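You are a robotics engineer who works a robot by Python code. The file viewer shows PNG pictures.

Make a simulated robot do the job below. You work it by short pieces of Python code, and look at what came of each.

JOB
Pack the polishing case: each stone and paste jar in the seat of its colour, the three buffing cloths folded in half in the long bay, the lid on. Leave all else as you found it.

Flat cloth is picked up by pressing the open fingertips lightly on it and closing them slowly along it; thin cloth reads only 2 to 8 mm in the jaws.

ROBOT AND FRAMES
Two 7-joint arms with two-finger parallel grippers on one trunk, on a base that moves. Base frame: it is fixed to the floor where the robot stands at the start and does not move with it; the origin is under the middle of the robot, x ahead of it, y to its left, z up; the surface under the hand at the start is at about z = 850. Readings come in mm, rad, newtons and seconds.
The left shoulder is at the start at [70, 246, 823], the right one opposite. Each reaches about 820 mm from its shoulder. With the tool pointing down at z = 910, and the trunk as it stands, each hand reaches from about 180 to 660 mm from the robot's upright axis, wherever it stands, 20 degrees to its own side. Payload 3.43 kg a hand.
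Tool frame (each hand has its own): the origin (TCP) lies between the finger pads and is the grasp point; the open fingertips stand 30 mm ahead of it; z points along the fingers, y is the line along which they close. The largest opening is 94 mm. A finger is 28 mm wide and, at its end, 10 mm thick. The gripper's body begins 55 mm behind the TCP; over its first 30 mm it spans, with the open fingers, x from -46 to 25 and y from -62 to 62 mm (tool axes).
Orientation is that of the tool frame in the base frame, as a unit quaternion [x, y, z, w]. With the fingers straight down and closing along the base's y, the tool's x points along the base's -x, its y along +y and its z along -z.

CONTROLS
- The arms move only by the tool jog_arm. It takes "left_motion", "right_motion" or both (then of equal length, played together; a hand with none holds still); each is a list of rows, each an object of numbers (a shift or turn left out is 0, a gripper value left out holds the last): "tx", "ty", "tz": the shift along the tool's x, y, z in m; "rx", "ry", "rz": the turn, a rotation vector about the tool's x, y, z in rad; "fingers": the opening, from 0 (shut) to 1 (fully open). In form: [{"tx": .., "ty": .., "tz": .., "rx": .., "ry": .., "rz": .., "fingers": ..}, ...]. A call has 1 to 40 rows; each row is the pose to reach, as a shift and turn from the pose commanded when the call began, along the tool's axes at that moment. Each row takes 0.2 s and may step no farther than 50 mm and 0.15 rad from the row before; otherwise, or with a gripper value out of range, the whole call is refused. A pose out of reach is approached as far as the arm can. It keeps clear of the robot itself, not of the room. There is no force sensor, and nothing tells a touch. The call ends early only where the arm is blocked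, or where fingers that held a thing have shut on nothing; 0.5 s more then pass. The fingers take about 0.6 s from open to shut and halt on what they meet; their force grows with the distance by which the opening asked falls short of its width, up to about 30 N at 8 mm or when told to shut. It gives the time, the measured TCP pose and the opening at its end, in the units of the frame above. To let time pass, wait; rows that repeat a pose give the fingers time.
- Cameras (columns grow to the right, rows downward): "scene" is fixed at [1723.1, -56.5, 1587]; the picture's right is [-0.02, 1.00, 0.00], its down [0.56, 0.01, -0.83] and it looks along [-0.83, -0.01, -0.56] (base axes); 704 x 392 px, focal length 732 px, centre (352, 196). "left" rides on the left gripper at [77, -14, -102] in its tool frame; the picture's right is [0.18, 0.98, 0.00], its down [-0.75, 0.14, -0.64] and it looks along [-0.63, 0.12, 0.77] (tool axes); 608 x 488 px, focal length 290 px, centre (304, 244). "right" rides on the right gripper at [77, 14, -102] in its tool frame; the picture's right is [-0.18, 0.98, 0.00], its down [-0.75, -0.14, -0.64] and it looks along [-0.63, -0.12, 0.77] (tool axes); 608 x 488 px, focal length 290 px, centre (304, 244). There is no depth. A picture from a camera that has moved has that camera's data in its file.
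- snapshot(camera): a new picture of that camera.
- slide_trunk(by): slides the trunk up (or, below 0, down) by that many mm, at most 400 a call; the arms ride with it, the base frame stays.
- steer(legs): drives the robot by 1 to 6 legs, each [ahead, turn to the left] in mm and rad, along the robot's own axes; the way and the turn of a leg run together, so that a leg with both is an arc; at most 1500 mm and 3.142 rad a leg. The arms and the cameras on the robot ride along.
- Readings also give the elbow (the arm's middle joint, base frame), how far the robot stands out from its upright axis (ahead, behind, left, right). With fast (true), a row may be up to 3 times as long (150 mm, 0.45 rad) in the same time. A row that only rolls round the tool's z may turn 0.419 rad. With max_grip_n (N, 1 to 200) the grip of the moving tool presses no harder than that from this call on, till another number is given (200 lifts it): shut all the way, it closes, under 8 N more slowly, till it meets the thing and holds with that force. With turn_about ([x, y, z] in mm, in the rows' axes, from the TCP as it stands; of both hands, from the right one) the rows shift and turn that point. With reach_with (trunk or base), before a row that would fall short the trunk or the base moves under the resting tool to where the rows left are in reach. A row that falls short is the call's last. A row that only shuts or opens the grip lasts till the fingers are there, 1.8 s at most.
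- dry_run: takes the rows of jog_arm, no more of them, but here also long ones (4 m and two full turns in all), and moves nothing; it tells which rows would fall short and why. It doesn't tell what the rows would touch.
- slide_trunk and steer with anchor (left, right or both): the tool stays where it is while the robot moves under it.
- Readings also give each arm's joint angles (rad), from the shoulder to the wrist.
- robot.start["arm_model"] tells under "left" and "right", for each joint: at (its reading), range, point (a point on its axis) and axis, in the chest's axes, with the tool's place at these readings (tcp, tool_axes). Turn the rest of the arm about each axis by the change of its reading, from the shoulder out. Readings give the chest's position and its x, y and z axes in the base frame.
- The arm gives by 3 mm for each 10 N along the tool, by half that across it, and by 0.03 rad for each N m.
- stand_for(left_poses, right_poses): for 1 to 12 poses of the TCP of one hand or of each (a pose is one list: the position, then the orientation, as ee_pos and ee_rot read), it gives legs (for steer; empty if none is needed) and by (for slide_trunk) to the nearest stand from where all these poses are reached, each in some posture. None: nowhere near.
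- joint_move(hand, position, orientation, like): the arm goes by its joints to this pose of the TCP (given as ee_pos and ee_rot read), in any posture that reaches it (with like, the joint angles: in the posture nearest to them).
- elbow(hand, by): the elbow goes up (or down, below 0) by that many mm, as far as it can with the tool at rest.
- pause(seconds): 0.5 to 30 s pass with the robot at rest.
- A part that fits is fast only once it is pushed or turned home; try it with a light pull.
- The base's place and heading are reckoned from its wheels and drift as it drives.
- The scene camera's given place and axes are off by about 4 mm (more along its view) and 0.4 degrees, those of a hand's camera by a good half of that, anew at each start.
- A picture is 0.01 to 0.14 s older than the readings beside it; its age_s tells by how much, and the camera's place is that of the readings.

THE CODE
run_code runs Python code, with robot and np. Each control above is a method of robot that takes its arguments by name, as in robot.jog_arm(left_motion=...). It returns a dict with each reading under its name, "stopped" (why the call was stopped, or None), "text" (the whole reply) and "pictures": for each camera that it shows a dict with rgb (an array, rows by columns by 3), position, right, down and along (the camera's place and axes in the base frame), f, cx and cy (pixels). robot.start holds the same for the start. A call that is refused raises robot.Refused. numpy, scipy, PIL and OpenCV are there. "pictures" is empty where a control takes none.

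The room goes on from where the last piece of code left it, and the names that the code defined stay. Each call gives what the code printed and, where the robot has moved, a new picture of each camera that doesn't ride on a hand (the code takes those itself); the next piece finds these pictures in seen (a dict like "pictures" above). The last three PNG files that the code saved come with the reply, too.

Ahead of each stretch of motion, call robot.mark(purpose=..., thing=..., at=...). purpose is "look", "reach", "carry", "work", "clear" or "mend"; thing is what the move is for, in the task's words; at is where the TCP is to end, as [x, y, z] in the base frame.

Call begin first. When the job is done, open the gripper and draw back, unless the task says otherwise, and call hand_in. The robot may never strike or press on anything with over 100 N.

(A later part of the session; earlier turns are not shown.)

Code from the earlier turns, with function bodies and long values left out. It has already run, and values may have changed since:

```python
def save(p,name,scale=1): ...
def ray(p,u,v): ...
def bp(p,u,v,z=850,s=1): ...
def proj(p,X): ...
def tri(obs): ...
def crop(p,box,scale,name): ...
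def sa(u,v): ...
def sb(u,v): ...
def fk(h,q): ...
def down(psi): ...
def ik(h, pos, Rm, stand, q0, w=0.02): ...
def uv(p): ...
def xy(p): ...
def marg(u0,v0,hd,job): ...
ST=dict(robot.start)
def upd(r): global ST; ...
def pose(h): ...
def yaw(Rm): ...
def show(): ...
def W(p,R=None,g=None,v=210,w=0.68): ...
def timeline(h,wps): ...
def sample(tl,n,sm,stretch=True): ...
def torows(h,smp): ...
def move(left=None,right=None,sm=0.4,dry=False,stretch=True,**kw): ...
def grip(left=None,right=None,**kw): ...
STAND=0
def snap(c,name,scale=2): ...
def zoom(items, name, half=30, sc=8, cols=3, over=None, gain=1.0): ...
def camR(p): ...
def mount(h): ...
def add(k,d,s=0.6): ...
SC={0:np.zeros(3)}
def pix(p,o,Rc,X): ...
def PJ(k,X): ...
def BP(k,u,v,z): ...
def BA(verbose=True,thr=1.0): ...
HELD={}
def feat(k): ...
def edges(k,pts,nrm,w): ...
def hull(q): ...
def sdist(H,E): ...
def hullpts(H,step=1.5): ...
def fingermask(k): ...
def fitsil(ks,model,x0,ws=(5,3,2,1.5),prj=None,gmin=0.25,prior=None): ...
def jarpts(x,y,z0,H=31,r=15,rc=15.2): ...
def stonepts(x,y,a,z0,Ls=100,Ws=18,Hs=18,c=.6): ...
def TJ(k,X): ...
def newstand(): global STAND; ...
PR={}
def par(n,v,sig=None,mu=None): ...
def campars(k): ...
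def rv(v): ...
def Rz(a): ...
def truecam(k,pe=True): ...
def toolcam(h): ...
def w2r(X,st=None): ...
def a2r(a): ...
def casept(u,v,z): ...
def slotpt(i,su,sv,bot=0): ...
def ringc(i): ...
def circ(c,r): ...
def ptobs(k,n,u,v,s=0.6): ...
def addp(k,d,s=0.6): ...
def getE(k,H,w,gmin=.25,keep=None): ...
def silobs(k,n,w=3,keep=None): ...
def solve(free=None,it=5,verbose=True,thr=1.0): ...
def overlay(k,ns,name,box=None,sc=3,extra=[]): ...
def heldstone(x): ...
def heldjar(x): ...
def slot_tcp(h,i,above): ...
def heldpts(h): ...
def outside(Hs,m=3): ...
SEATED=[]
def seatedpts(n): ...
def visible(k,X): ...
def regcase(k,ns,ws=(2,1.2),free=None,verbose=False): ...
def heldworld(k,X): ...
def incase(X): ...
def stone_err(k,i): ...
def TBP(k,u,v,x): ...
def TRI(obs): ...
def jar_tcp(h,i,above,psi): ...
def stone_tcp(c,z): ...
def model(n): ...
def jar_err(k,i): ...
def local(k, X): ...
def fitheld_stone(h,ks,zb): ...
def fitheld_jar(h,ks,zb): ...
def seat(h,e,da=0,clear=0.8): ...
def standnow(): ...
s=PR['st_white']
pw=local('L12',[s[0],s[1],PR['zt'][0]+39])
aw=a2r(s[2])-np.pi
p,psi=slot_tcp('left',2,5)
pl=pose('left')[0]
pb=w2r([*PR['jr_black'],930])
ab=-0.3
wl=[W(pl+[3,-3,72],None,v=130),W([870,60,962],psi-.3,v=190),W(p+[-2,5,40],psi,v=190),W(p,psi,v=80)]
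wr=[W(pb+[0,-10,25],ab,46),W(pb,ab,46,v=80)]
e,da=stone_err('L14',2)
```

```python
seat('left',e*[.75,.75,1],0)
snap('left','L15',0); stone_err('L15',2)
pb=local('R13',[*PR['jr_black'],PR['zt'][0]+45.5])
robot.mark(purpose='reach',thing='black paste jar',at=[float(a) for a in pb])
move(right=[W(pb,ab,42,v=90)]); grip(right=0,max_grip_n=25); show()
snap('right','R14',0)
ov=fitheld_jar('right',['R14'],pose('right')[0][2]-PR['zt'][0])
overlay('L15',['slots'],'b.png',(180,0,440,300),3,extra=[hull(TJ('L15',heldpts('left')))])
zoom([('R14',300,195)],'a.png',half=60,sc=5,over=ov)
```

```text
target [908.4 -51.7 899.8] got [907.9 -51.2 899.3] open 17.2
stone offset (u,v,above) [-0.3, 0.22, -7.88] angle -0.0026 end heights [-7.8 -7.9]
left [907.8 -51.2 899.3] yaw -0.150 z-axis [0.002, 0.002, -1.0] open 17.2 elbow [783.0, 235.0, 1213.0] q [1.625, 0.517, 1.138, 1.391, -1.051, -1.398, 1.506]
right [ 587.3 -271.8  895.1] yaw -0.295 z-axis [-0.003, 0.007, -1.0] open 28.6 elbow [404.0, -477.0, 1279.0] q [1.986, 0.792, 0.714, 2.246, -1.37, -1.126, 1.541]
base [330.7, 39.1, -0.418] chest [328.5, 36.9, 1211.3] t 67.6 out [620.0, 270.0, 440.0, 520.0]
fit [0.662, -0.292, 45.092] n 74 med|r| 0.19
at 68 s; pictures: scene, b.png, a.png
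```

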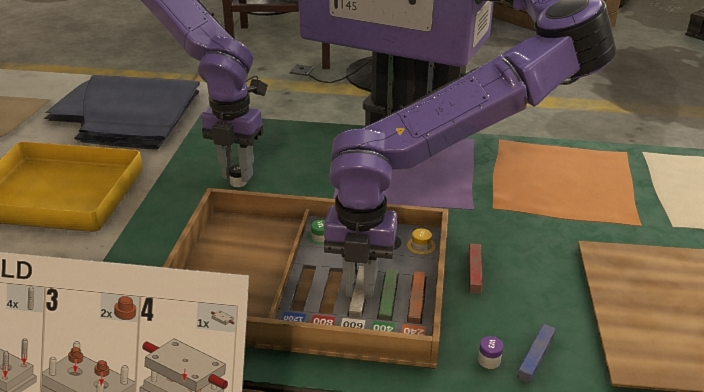

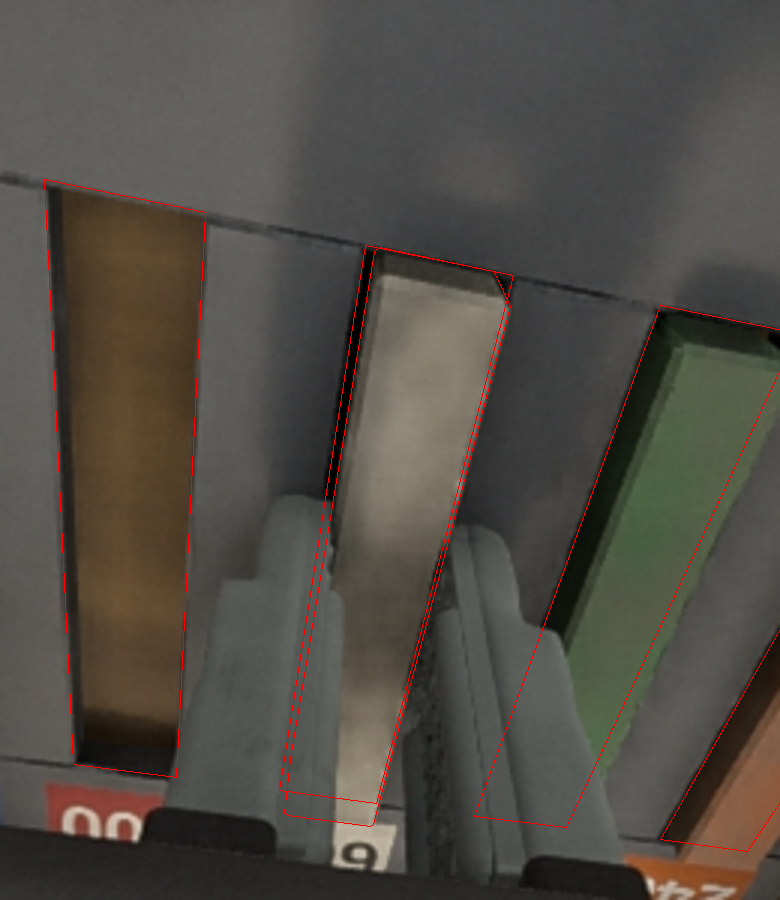

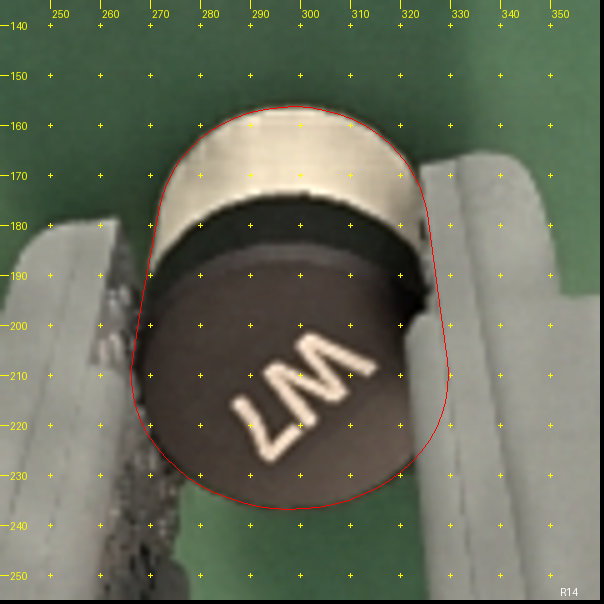

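```python
robot.mark(purpose='clear',thing='white stone',at=[908,-51,955])
grip(left=27); HELD['left']=None; SEATED.append('sl_white')
pl=pose('left')[0]; pr=pose('right')[0]
ps,as_=stone_tcp('blue',928)
psr=a2r(PR['case'][2]); pj=jar_tcp('right',2,5,psr)
wl=[W(pl+[0,2,58],None,27,v=150),W([975,110,958],-0.4,38),W(ps+[-3,-10,18],as_,40),W(ps,as_,40,v=90)]
wr=[W(pr+[3,3,72],None,v=110),W(pj+[-8,-10,48],psr,v=190),W(pj,psr,v=80)]
robot.mark(purpose='carry',thing='black paste jar',at=[float(a) for a in pj])
move(left=wl,right=wr,dry=True)
move(left=wl,right=wr); show()
snap('left','L16',0);snap('right','R15',0)
silobs('L16','st_blue',3);silobs('L16','jr_purple',3)
regcase('R15',['rg_black','rg_purple','ho_black','ho_purple','sl_blue','sl_red'],ws=(3,1.5,1.2),verbose=['case','sc_2','st_blue'])
ej=jar_err('R15',2)
overlay('L16',['st_blue','jr_purple'],'a.png',None,2)
overlay('R15',['slots','holes'],'b.png',(130,60,470,300),4,extra=[hull(TJ('R15',heldpts('right')))])
```

```text
DRY 17 every row is in reach
!! off by 2.5 left time_s: 72.0
left_ee_pos: [1015.6, 187.1, 926.1]
left_ee_rot: [0.258, 0.966, -0.002, 0.0]
left_opening: 40.3
left_joint angles: [1.634, 0.998, 1.194, 1.297, -1.004, -1.506, 0.607]
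left_elbow: [750.0, 369.0, 1212.0]
right_ee_pos: [788.7, -5.6, 918.3]
right_ee_rot: [0.073, 0.997, -0.001, 0.001]
right_opening: 28.6
right_joint angles: [1.716, -0.258, 1.082, 1.203, -0.846, -1.351, 1.461]
right_elbow: [581.0, -236.0, 1238.0]
left joints allow a turn about the tool's z of: [3.665, -2.443]
right joints allow a turn about the tool's z of: [1.571, -4.712]
trunk travel left (down, up): [-792.0, 48.0]
robot x, y, heading: [330.7, 39.1, -0.418]
stands out: [630.0, 270.0, 540.0, 310.0]
chest position: [328.5, 37.1, 1212.0]
chest axes: [[0.9138, -0.4062, -0.0001], [0.4062, 0.9138, -0.0003], [0.0002, 0.0002, 1.0]]
left [1015.6  187.1  926.1] yaw -0.522 z-axis [-0.001, -0.004, -1.0] open 40.3 elbow [750.0, 369.0, 1212.0] q [1.634, 0.998, 1.194, 1.297, -1.004, -1.506, 0.607]
right [788.7  -5.6 918.3] yaw -0.146 z-axis [0.002, -0.002, -1.0] open 28.6 elbow [581.0, -236.0, 1238.0] q [1.716, -0.258, 1.082, 1.203, -0.846, -1.351, 1.461]
base [330.7, 39.1, -0.418] chest [328.5, 37.1, 1212.0] t 72.0 out [630.0, 270.0, 540.0, 310.0]
cost 338.6
case [910.29, -47.33, -0.1371] sd [0.51, 0.59, 0.0015]
st_blue [1016.26, 191.08, -0.5222] sd [0.65, 0.7, 0.0027]
sc_2 [0.654, -1.1569, 0.0089] sd [0.5, 0.61, 0.0013]
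big []
jar offset (u,v,above) [0.77, -0.05, 5.46]
at 72 s; pictures: scene, a.png, b.png
```

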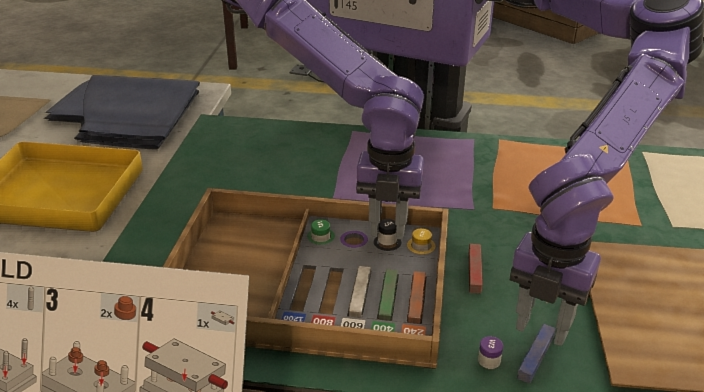

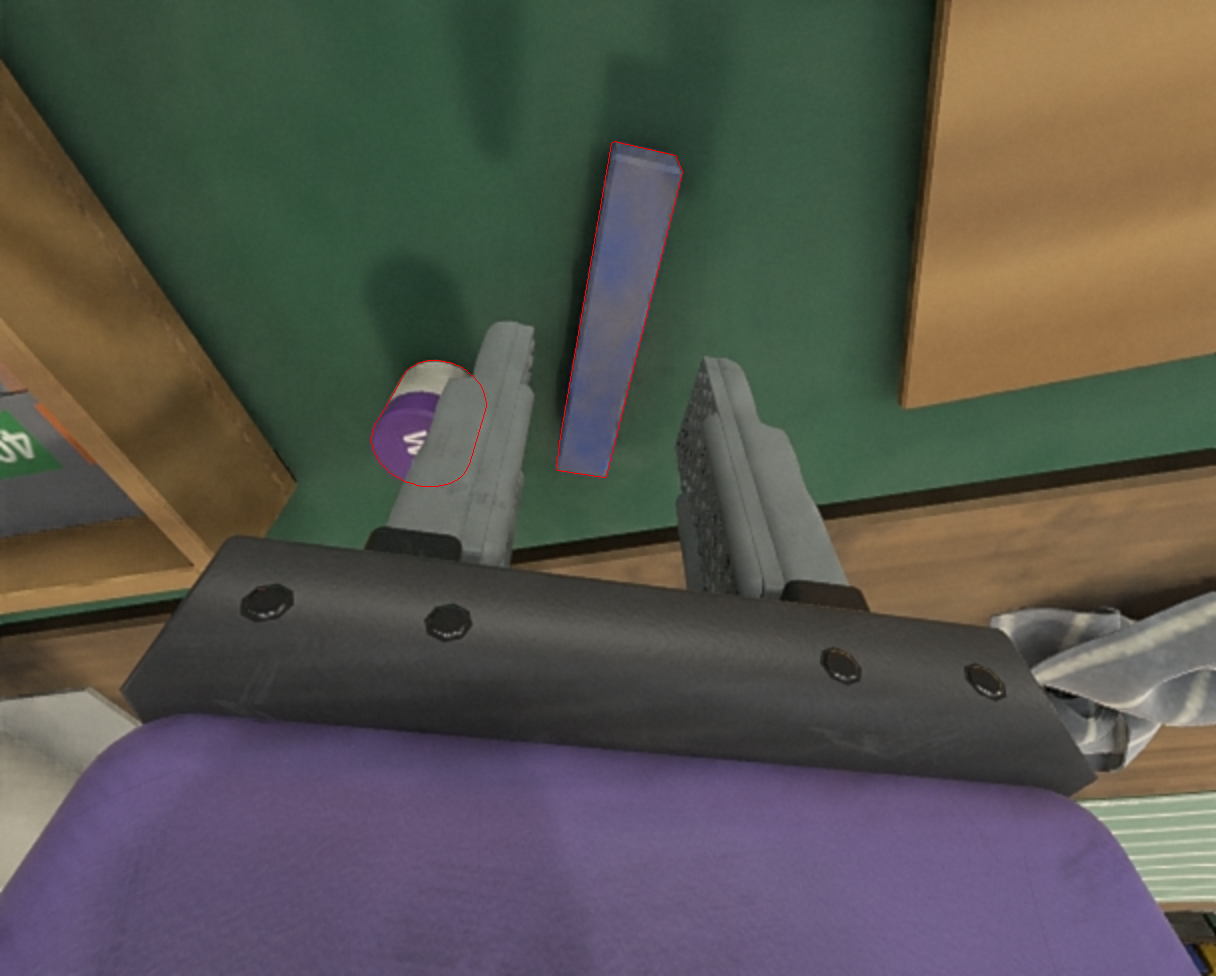

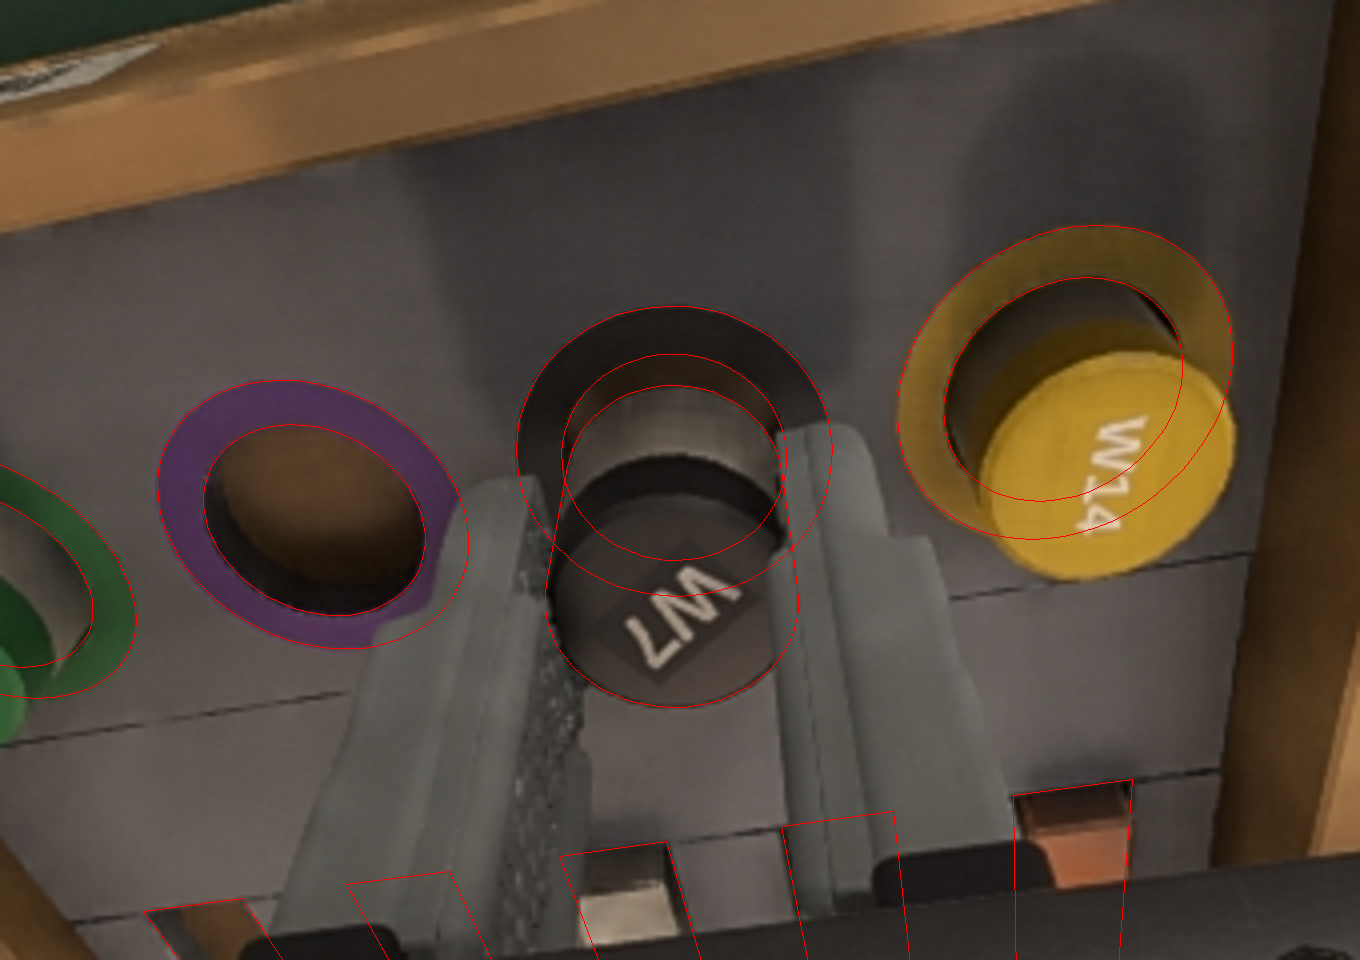

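```python
seat('right',ej*[.8,.8,1],0,0.6)
snap('right','R16',0); jar_err('R16',2)
s=PR['st_blue']; ps=local('L16',[s[0],s[1],PR['zt'][0]+39]); as_=a2r(s[2])
robot.mark(purpose='reach',thing='blue stone',at=[float(a) for a in ps])
move(left=[W(ps,as_,32,v=90)]); grip(left=0,max_grip_n=25); show()
snap('left','L17',0)
fitheld_stone('left',['L17'],pose('left')[0][2]-PR['zt'][0])
overlay('R16',['holes'],'b.png',(130,60,470,300),3,extra=[hull(TJ('R16',heldpts('right')))])
```

```text
target [788.1  -5.5 905.5] got [787.8  -5.5 904.9] open 28.6
jar offset (u,v,above) [-0.4, 0.56, -8.24]
left [1017.4  186.1  889.4] yaw -0.532 z-axis [-0.005, -0.003, -1.0] open 17.2 elbow [754.0, 359.0, 1195.0] q [1.531, 0.958, 1.227, 1.229, -1.045, -1.435, 0.55]
right [787.7  -5.6 905.1] yaw -0.146 z-axis [0.002, -0.002, -1.0] open 28.6 elbow [582.0, -234.0, 1231.0] q [1.693, -0.269, 1.059, 1.189, -0.862, -1.325, 1.45]
base [330.7, 39.1, -0.418] chest [328.4, 37.0, 1212.4] t 75.7 out [630.0, 270.0, 540.0, 310.0]
fit [-0.29, 0.355, 0.001, 39.363, -0.016, 0.0] n 161 med|r| 0.07
at 76 s; pictures: scene, b.png
```

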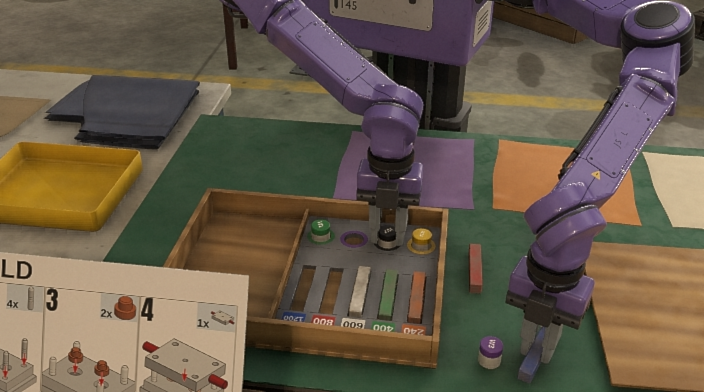

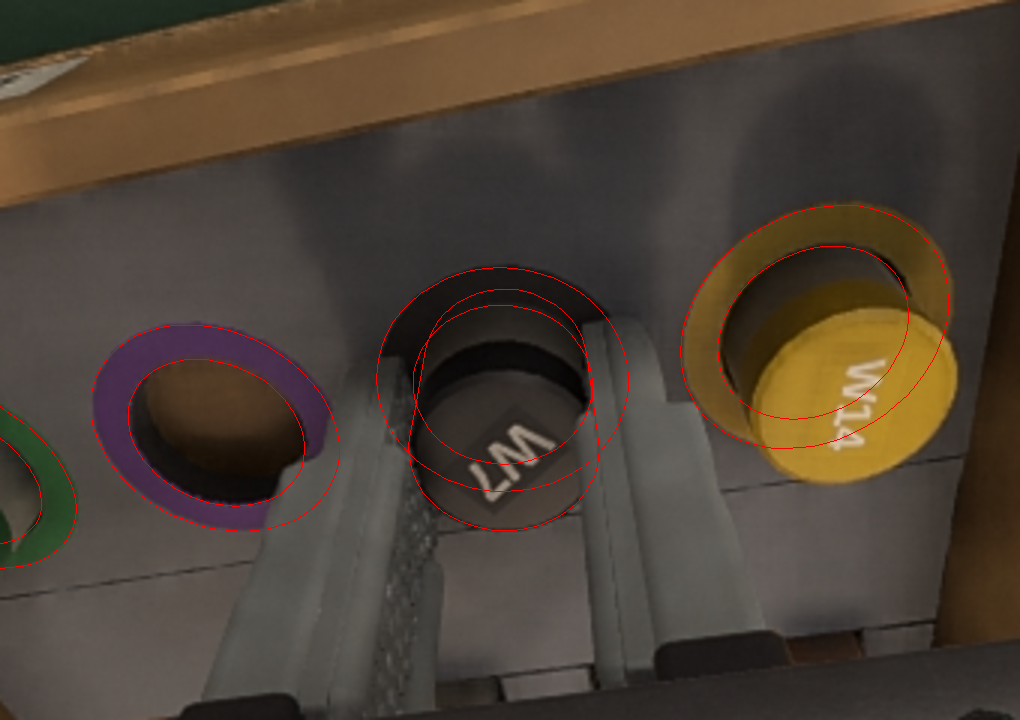

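```python
robot.mark(purpose='clear',thing='black paste jar',at=[590,-220,985])
grip(right=38); HELD['right']=None; SEATED.append('rg_black')
pl=pose('left')[0]; pr=pose('right')[0]
p,psi=slot_tcp('left',0,5)
wr=[W(pr+[0,0,58],None,38,v=150),W([590,-220,985],-0.3,50)]
wl=[W(pl+[-3,-2,75],None,v=110),W(p+[5,12,50],psi,v=200),W(p,psi,v=85)]
robot.mark(purpose='carry',thing='blue stone',at=[float(a) for a in p])
move(left=wl,right=wr,dry=True)
move(left=wl,right=wr); show()
snap('left','L18',0)
regcase('L18',['sl_blue','sl_red','sl_white','sl_green'],ws=(3,1.5,1.2),verbose=['case','sc_2'])
e,da=stone_err('L18',0)
overlay('L18',['slots'],'b.png',(100,0,560,300),3,extra=[hull(TJ('L18',heldpts('left')))])
```

```text
DRY 17 every row is in reach
left [ 896.5 -135.4  911.6] yaw -0.144 z-axis [-0.002, 0.006, -1.0] open 17.2 elbow [773.0, 156.0, 1211.0] q [1.606, 0.244, 1.155, 1.133, -0.941, -1.452, 1.538]
right [ 590.2 -220.8  984.4] yaw -0.299 z-axis [-0.001, 0.004, -1.0] open 50.4 elbow [408.0, -455.0, 1333.0] q [2.189, 0.705, 0.859, 2.34, -1.056, -1.25, 1.649]
base [330.7, 39.1, -0.418] chest [328.5, 36.6, 1212.5] t 80.4 out [640.0, 270.0, 370.0, 490.0]
cost 348.3
case [910.31, -47.36, -0.1374] sd [0.51, 0.58, 0.0015]
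sc_2 [0.6507, -1.1869, 0.0091] sd [0.5, 0.6, 0.0013]
big []
stone offset (u,v,above) [0.15, 0.03, 4.23] angle 0.0032 end heights [4.4 4. ]
at 80 s; pictures: scene, b.png
```

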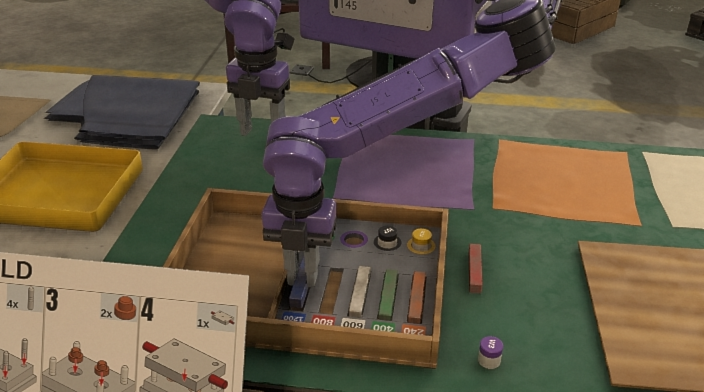

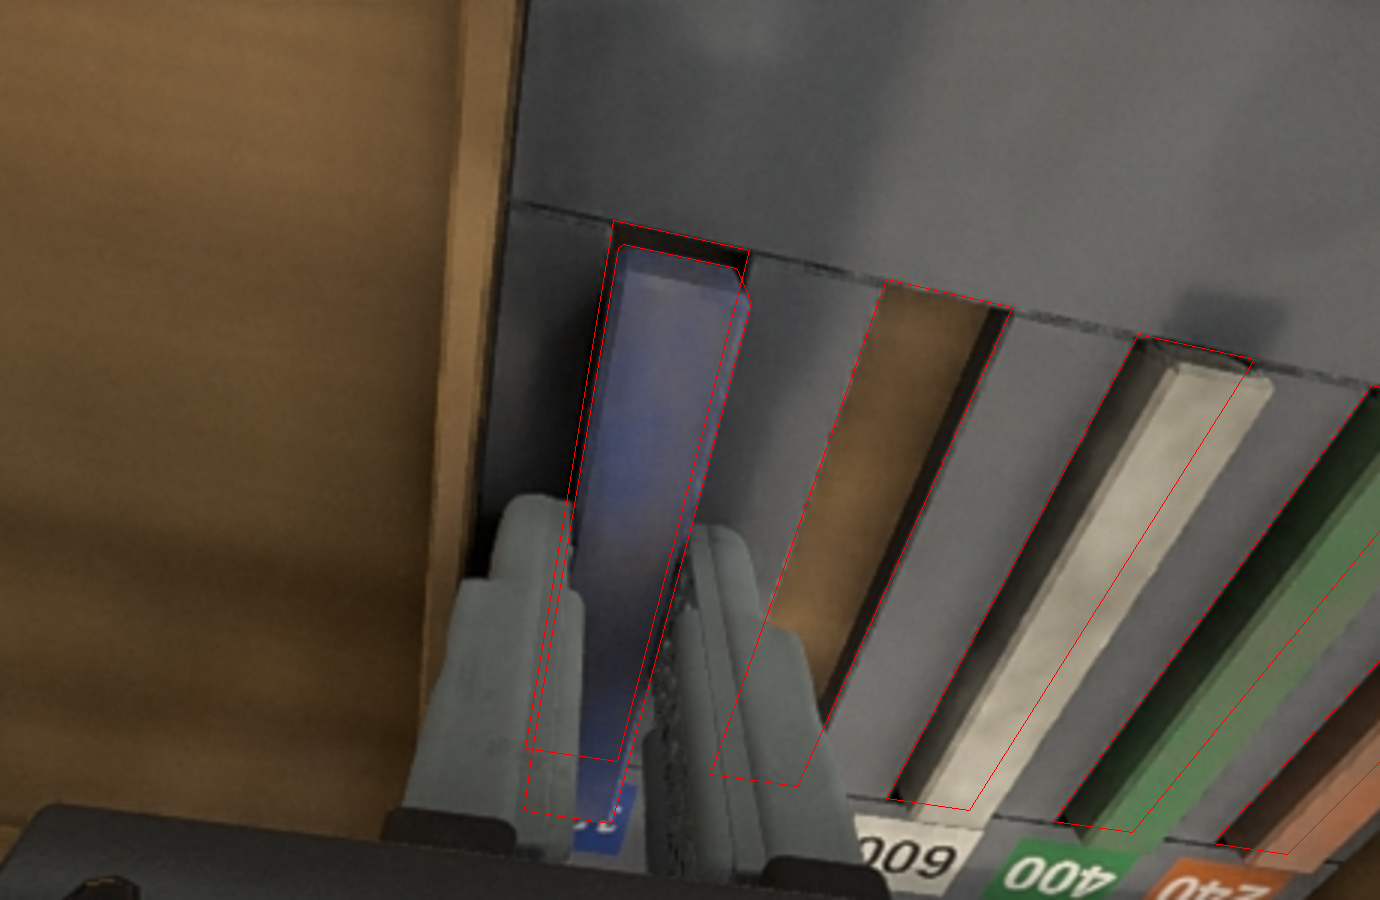

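```python
seat('left',e*[.75,.75,1],0)
snap('left','L19',0); e2,_=stone_err('L19',0)
overlay('L19',['slots'],'b.png',(180,0,440,300),3,extra=[hull(TJ('L19',heldpts('left')))])
assert e2[2]<-6
robot.mark(purpose='clear',thing='blue stone',at=[896,-135,955])
grip(left=25); HELD['left']=None; SEATED.append('sl_blue')
pl=pose('left')[0]; ps,as_=stone_tcp('red',928)
robot.mark(purpose='reach',thing='red stone',at=[float(a) for a in ps])
move(left=[W(pl+[0,0,56],None,25,v=150),W(ps+[2,-12,32],as_,36),W(ps,as_,36,v=90)]); show()
snap('left','L20',0)
silobs('L20','st_red',3);solve(it=2,verbose=False);silobs('L20','st_red',1.5);solve(it=2,verbose=['st_red'])
overlay('L20',['st_red','jr_purple'],'a.png',None,2)
```

```text
target [ 896.4 -135.4  900.2] got [ 896.1 -135.2  900.6] open 17.2
stone offset (u,v,above) [0.1, -0.48, -6.98] angle 0.0017 end heights [-7.3 -6.7]
left [839.5 128.  927.9] yaw -0.128 z-axis [-0.004, 0.0, -1.0] open 35.3 elbow [716.0, 419.0, 1231.0] q [1.841, 1.194, 0.988, 2.054, -1.213, -1.463, 1.555]
right [ 590.2 -220.2  985.2] yaw -0.299 z-axis [-0.001, 0.004, -1.0] open 50.4 elbow [408.0, -455.0, 1333.0] q [2.19, 0.705, 0.86, 2.34, -1.052, -1.25, 1.649]
base [330.7, 39.1, -0.418] chest [328.5, 36.9, 1212.4] t 85.1 out [490.0, 270.0, 580.0, 490.0]
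cost 354.0
st_red [838.7, 131.16, -0.111] sd [0.56, 0.51, 0.0026]
big []
at 85 s; pictures: scene, b.png, a.png
```

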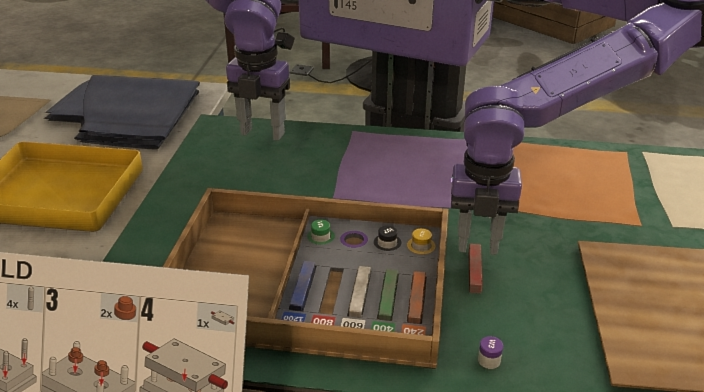

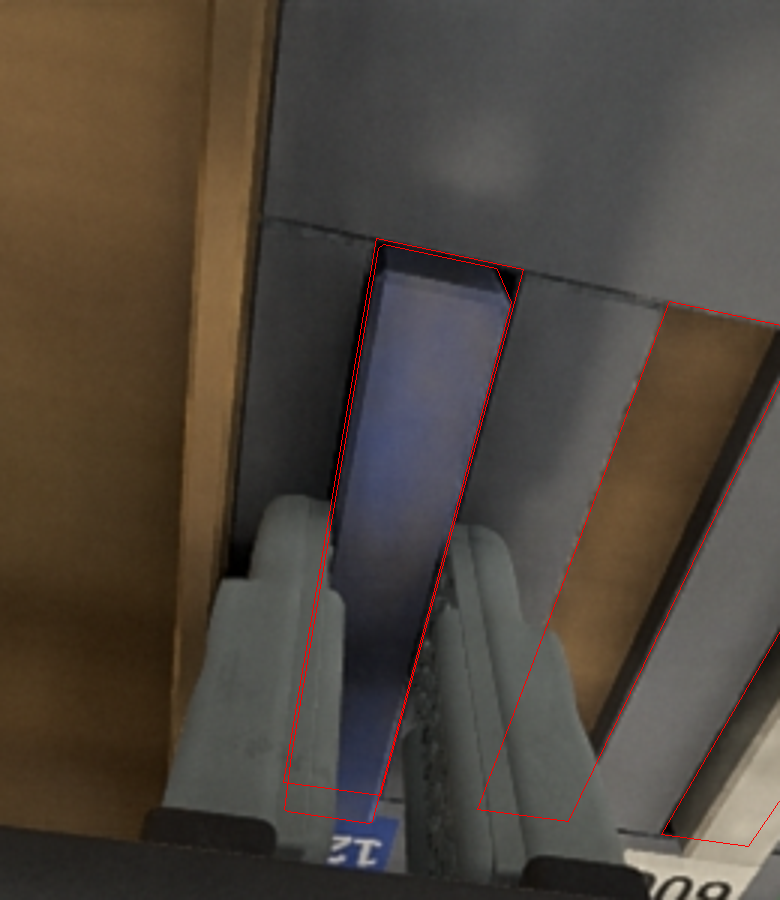

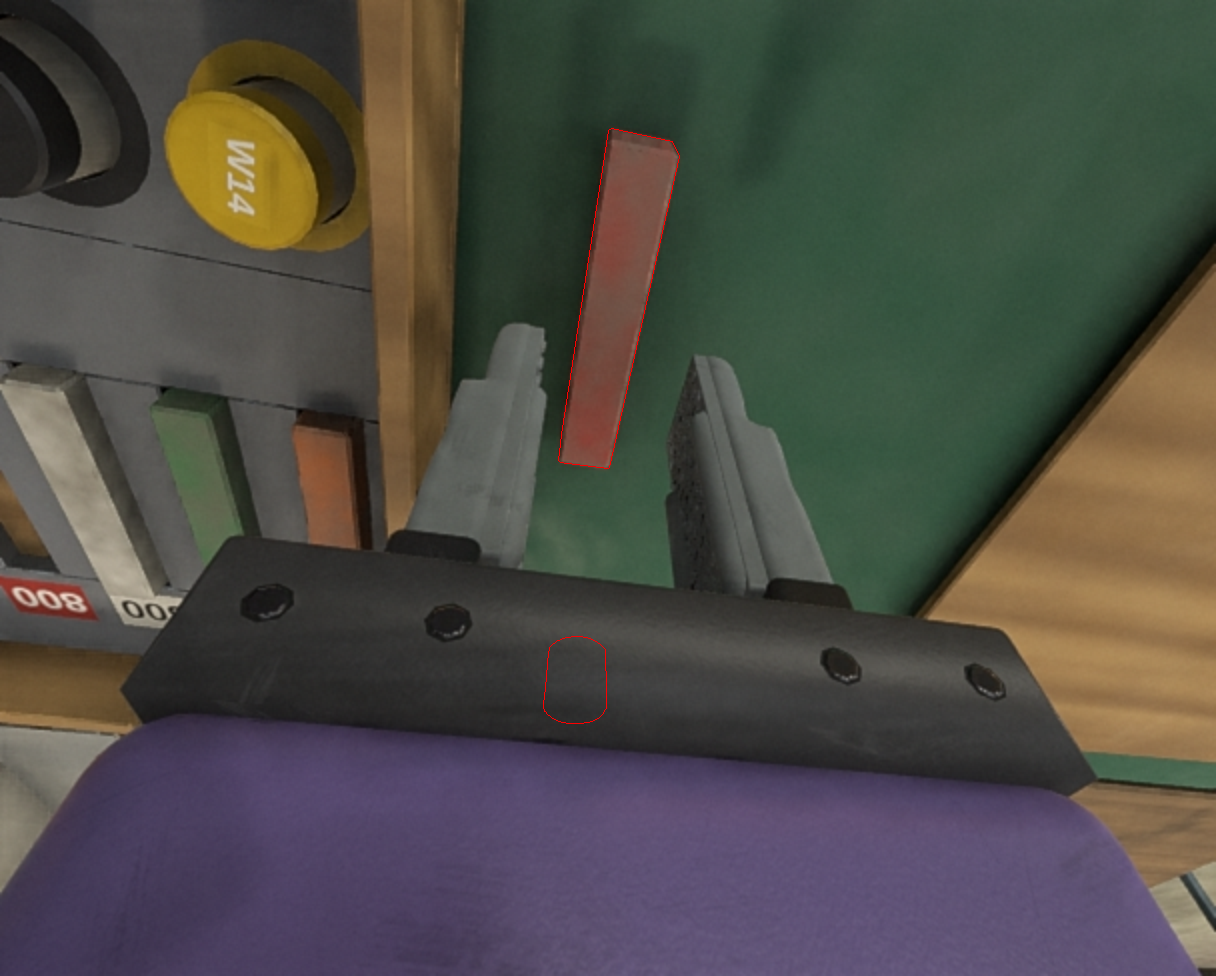

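```python
s=PR['st_red']; ps=local('L20',[s[0],s[1],PR['zt'][0]+39]); as_=a2r(s[2])
move(left=[W(ps,as_,32,v=90)]); grip(left=0,max_grip_n=25)
assert 15<ST['left_opening']<20
snap('left','L21',0)
fitheld_stone('left',['L21'],pose('left')[0][2]-PR['zt'][0])
pl=pose('left')[0]; p,psi=slot_tcp('left',1,5)
robot.mark(purpose='carry',thing='red stone',at=[float(a) for a in p])
move(left=[W(pl+[0,0,76],None,v=120),W(p+[-3,12,48],psi,v=200),W(p,psi,v=85)]); show()
snap('left','L22',0)
regcase('L22',['sl_blue','sl_red','sl_white','sl_green'],ws=(2.5,1.5,1.2),verbose=['case','sc_2'])
e,da=stone_err('L22',1)
overlay('L22',['slots'],'b.png',(100,0,560,300),3,extra=[hull(TJ('L22',heldpts('left')))])
```

```text
fit [-0.584, 0.486, -0.002, 39.029, -0.015, -0.0] n 159 med|r| 0.08
left [902.3 -92.9 912.6] yaw -0.148 z-axis [-0.002, -0.006, -1.0] open 17.2 elbow [781.0, 200.0, 1217.0] q [1.627, 0.394, 1.154, 1.288, -0.991, -1.422, 1.527]
right [ 590.3 -220.4  985.1] yaw -0.299 z-axis [-0.001, 0.004, -1.0] open 50.4 elbow [409.0, -455.0, 1334.0] q [2.187, 0.703, 0.859, 2.34, -1.058, -1.246, 1.651]
base [330.7, 39.1, -0.418] chest [328.5, 36.7, 1213.9] t 90.5 out [630.0, 270.0, 410.0, 490.0]
cost 356.8
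case [910.33, -47.38, -0.1375] sd [0.5, 0.57, 0.0015]
sc_2 [0.7039, -1.1653, 0.0091] sd [0.49, 0.6, 0.0013]
big []
stone offset (u,v,above) [0.02, 0.21, 5.34] angle -0.0 end heights [5.5 5.2]
at 90 s; pictures: scene, b.png
```

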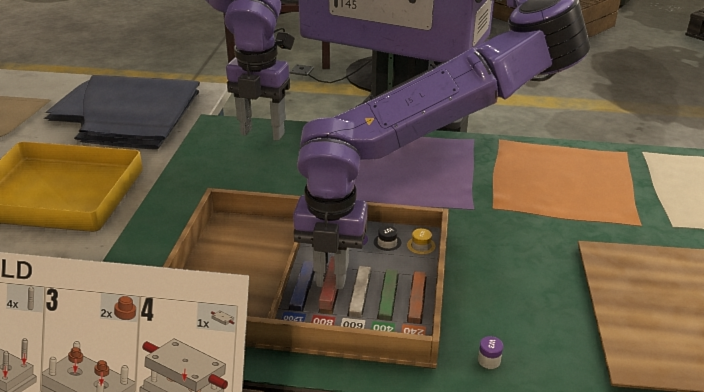

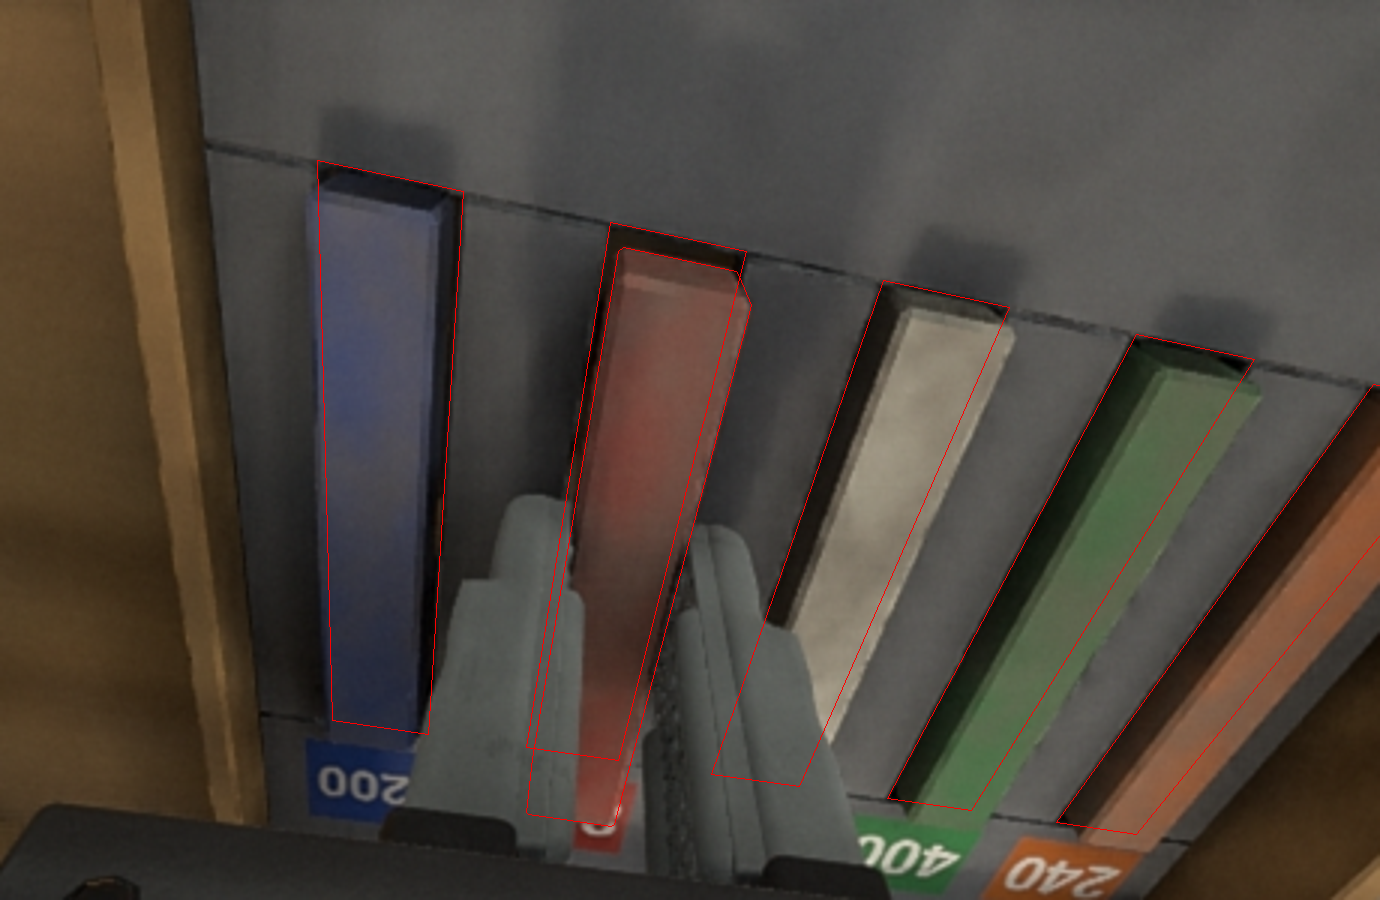

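```python
seat('left',e*[.75,.75,1],0)
snap('left','L23',0); e2,_=stone_err('L23',1)
overlay('L23',['slots'],'b.png',(180,0,440,300),3,extra=[hull(TJ('L23',heldpts('left')))])
assert e2[2]<-6
robot.mark(purpose='clear',thing='red stone',at=[902,-93,955])
grip(left=26); HELD['left']=None; SEATED.append('sl_red')
pl=pose('left')[0]; pj=w2r([*PR['jr_purple'],930]); ap=-0.15
robot.mark(purpose='reach',thing='purple paste jar',at=[float(a) for a in pj])
move(left=[W(pl+[0,0,56],None,26,v=150),W(pj+[-6,-12,28],ap,46),W(pj,ap,46,v=90)]); show()
snap('left','L24',0)
silobs('L24','jr_purple',3);solve(it=2,verbose=False);silobs('L24','jr_purple',1.5);solve(it=2,verbose=['jr_purple'])
overlay('L24',['jr_purple'],'a.png',None,2)
```

```text
target [902.3 -93.1 900.1] got [902.8 -93.2 900.3] open 17.2
stone offset (u,v,above) [0.57, 0.44, -6.84] angle 0.0002 end heights [-6.6 -7.1]
left [1023.9  122.4  929.8] yaw -0.152 z-axis [0.002, -0.006, -1.0] open 45.8 elbow [770.0, 321.0, 1218.0] q [1.648, 0.817, 1.154, 1.19, -0.944, -1.487, 1.028]
right [ 590.3 -220.3  985.2] yaw -0.299 z-axis [-0.001, 0.004, -1.0] open 50.4 elbow [408.0, -455.0, 1333.0] q [2.189, 0.703, 0.859, 2.34, -1.054, -1.25, 1.649]
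base [330.7, 39.1, -0.418] chest [328.5, 36.8, 1212.8] t 95.4 out [660.0, 270.0, 510.0, 490.0]
cost 363.8
jr_purple [1024.52, 127.07] sd [0.59, 0.69]
big []
at 95 s; pictures: scene, b.png, a.png
```

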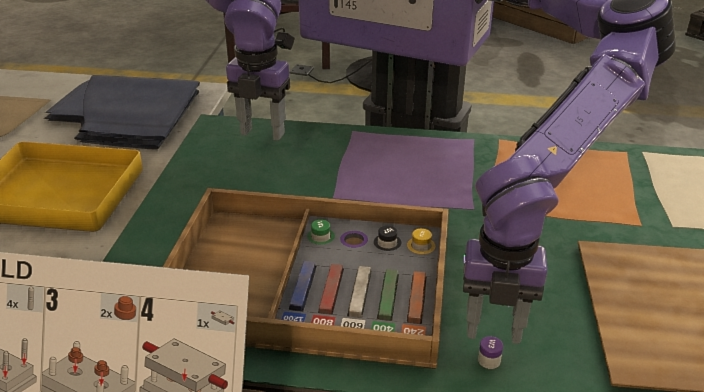

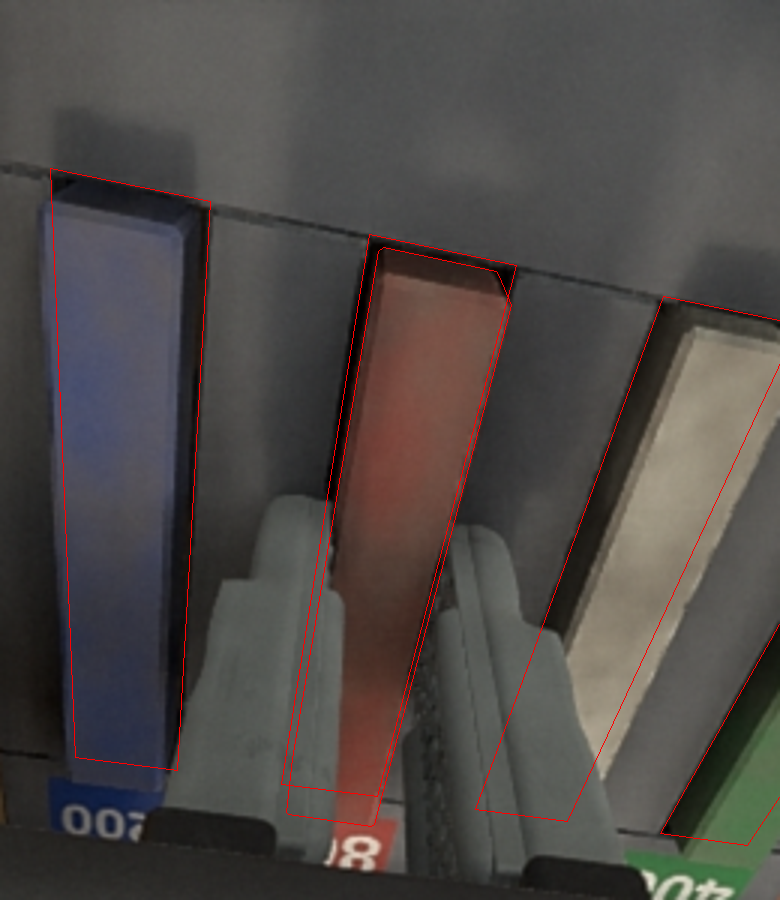

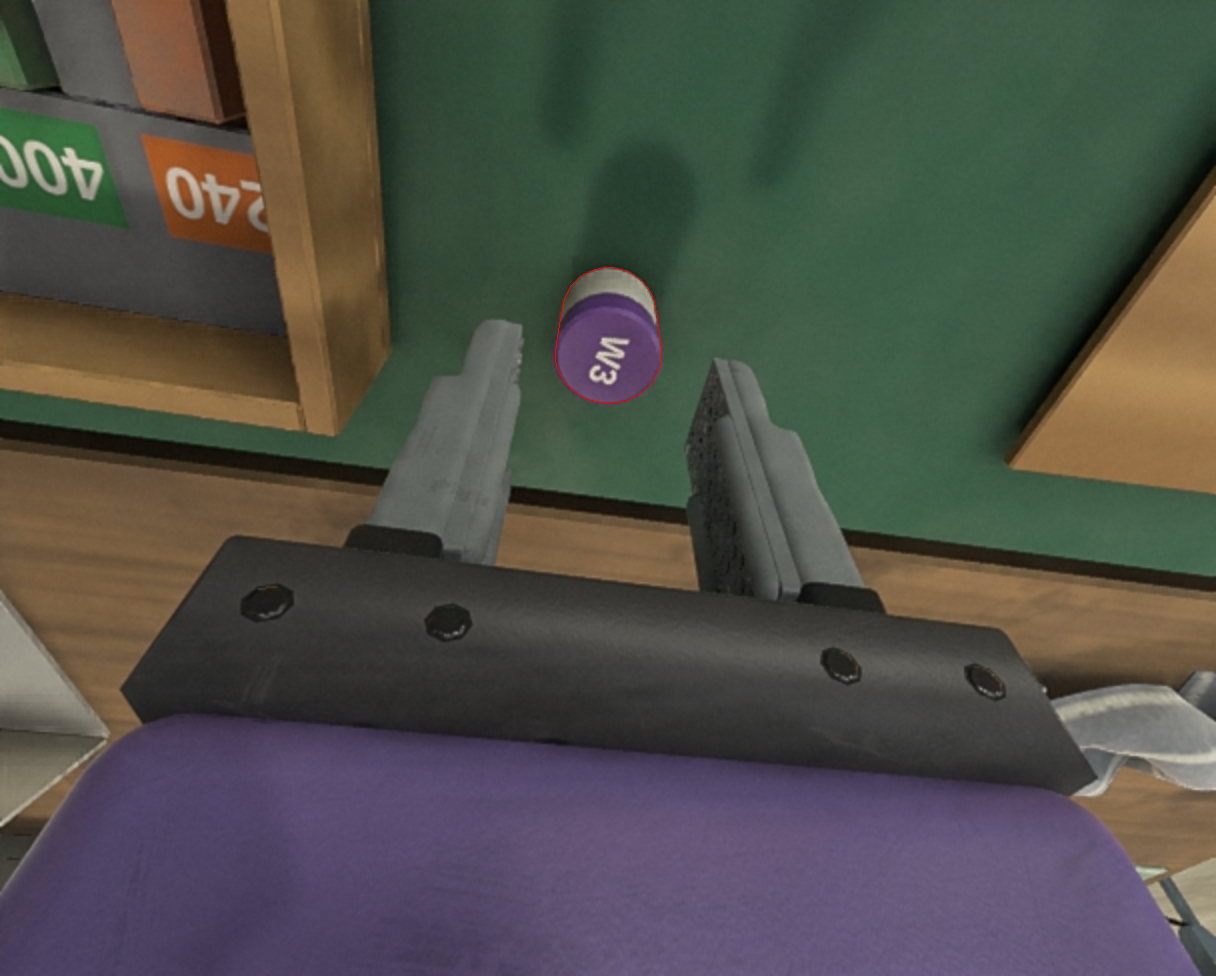

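```python
pj=local('L24',[*PR['jr_purple'],PR['zt'][0]+45.5])
move(left=[W(pj,ap,42,v=90)]); grip(left=0,max_grip_n=25)
assert 26<ST['left_opening']<32
snap('left','L25',0)
fitheld_jar('left',['L25'],pose('left')[0][2]-PR['zt'][0])
pl=pose('left')[0]; p=jar_tcp('left',1,5,ap)
robot.mark(purpose='carry',thing='purple paste jar',at=[float(a) for a in p])
move(left=[W(pl+[-3,-2,75],None,v=120),W(p+[10,3,48],ap,v=200),W(p,ap,v=85)]); show()
snap('left','L26',0)
regcase('L26',['rg_black','rg_purple','rg_green','rg_yellow','ho_purple'],ws=(3,1.5,1.2),verbose=['case','sc_2'])
ej=jar_err('L26',1)
overlay('L26',['slots','holes'],'b.png',(130,60,470,300),4,extra=[hull(TJ('L26',heldpts('left')))])
```

```text
fit [-0.18, 0.078, 45.078] n 77 med|r| 0.2
left [778.9 -60.4 917.8] yaw -0.154 z-axis [0.002, -0.004, -1.0] open 28.6 elbow [782.0, 249.0, 1241.0] q [1.723, 0.56, 1.1, 1.855, -1.168, -1.368, 1.913]
right [ 590.3 -220.4  985.1] yaw -0.299 z-axis [-0.001, 0.004, -1.0] open 50.4 elbow [409.0, -455.0, 1334.0] q [2.185, 0.702, 0.857, 2.34, -1.061, -1.246, 1.651]
base [330.7, 39.1, -0.418] chest [328.5, 36.7, 1214.5] t 100.9 out [500.0, 270.0, 450.0, 490.0]
cost 372.5
case [910.36, -47.34, -0.1374] sd [0.5, 0.57, 0.0014]
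sc_2 [0.6712, -1.1537, 0.0091] sd [0.49, 0.58, 0.0013]
big []
jar offset (u,v,above) [-1.25, -0.74, 4.67]
at 101 s; pictures: scene, b.png
```

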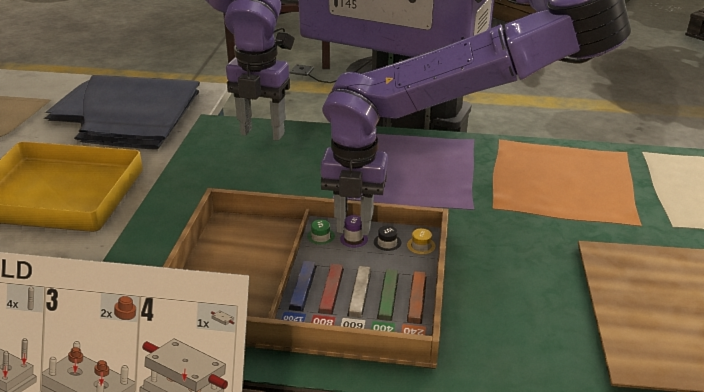

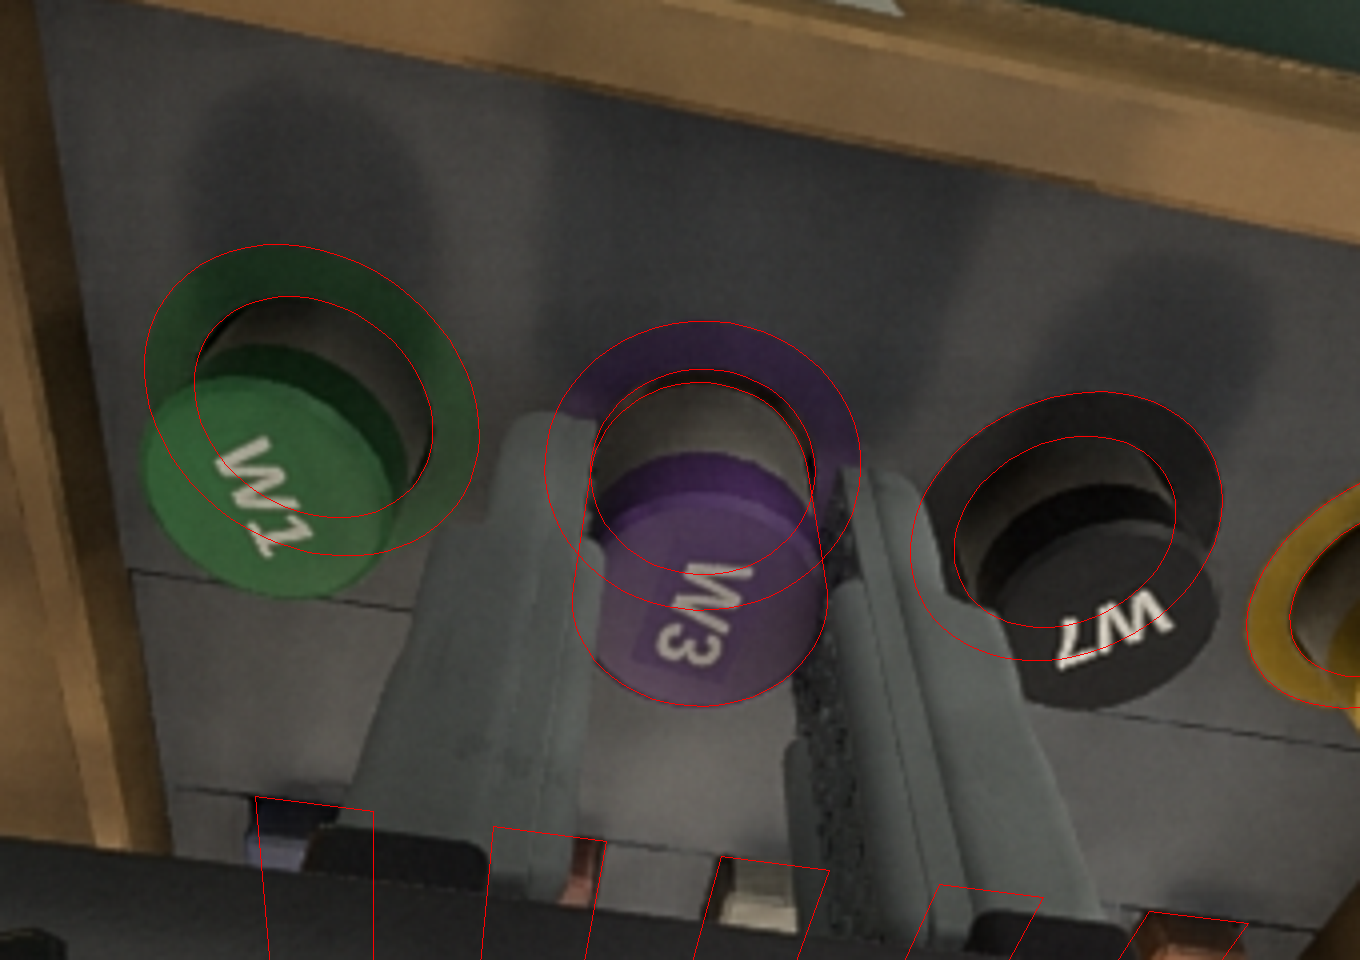

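```python
seat('left',ej*[.75,.75,1],0,0.6)
snap('left','L27',0); e2=jar_err('L27',1)
overlay('L27',['holes'],'b.png',(130,60,470,300),3,extra=[hull(TJ('L27',heldpts('left')))])
for n,(u,v) in dict(p2=(474,139.5),o2=(627.5,152.5),o3=(640.5,225),c1=(642.5,152),c4=(673,226.5)).items(): print(n,incase(BP('S0',u,v,850.4)))
for n in('p1','p3','p4','o1','o4'): print(n,incase(PR['lm_cl_'+n]))
print('o2',incase(BP('L0',602.5,126.5,850.4)),'p2',incase(BP('L4',274,133,850.4)),'c3',incase(BP('L0',597,314.5,850.4)))
print('table corner',incase(PR['lm_tb_c']),'edge',incase(BP('S0',704,148.5,850)),incase(BP('L0',608,70,850)))
print('foot tip',incase(BP('R0',268,26,20)),'R8 foot',[incase(BP('R8',u/2,v/2,10)) for u,v in[(295,447),(190,585)]])
print('base axis',incase([330.7,39,0]))
# column: front vertical edges from R1/R2 and L4
for z in (200,250,300,350): print(z,BP('R1',1003/2,190/2,z),BP('R1',990/2,315/2,z),BP('L4',105/2,72/2,z),BP('R1',735/2,240/2,z-30))
```

```text
target [779.9 -60.  905.8] got [780.7 -59.6 906.3] open 28.6
jar offset (u,v,above) [0.57, 1.02, -6.95]
p2 [-515.7  160.6  850.4]
o2 [-509.8  460.1  850.4]
o3 [-262.4  443.1  850.4]
c1 [-516.3  489.7  850.4]
c4 [-266.4  496.7  850.4]
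p1 [-513.2  -88.1  850.5]
p3 [-265.8  164.4  850.6]
p4 [-261.5  -85.7  850.6]
o1 [-524.5  211.   850.5]
o4 [-273.8  195.7  850.7]
o2 [-511.1  460.   850.4] p2 [-517.2  161.6  850.4] c3 [-275.   745.8  850.4]
table corner [-540.  -421.4  849.8] edge [-550.1  613.4  850. ] [-550.1  418.   850. ]
foot tip [-511.7 -378.6   20. ] R8 foot [array([ 738.7, -598. ,   10. ]), array([1345.9, -744.2,   10. ])]
base axis [-586.     6.1    0. ]
200 [-101.5  -52.   200. ] [-99.6 128.9 200. ] [-100.2 -119.7  200. ] [242.8 -91.4 170. ]
250 [-75.2 -72.5 250. ] [-73.4  97.5 250. ] [-72.1 -98.  250. ] [ 248.4 -109.   220. ]
300 [-48.8 -93.1 300. ] [-47.1  66.2 300. ] [-44.  -76.3 300. ] [ 254.  -126.5  270. ]
350 [ -22.4 -113.6  350. ] [-20.8  34.8 350. ] [-15.9 -54.6 350. ] [ 259.6 -144.1  320. ]
at 102 s; pictures: scene, b.png
```

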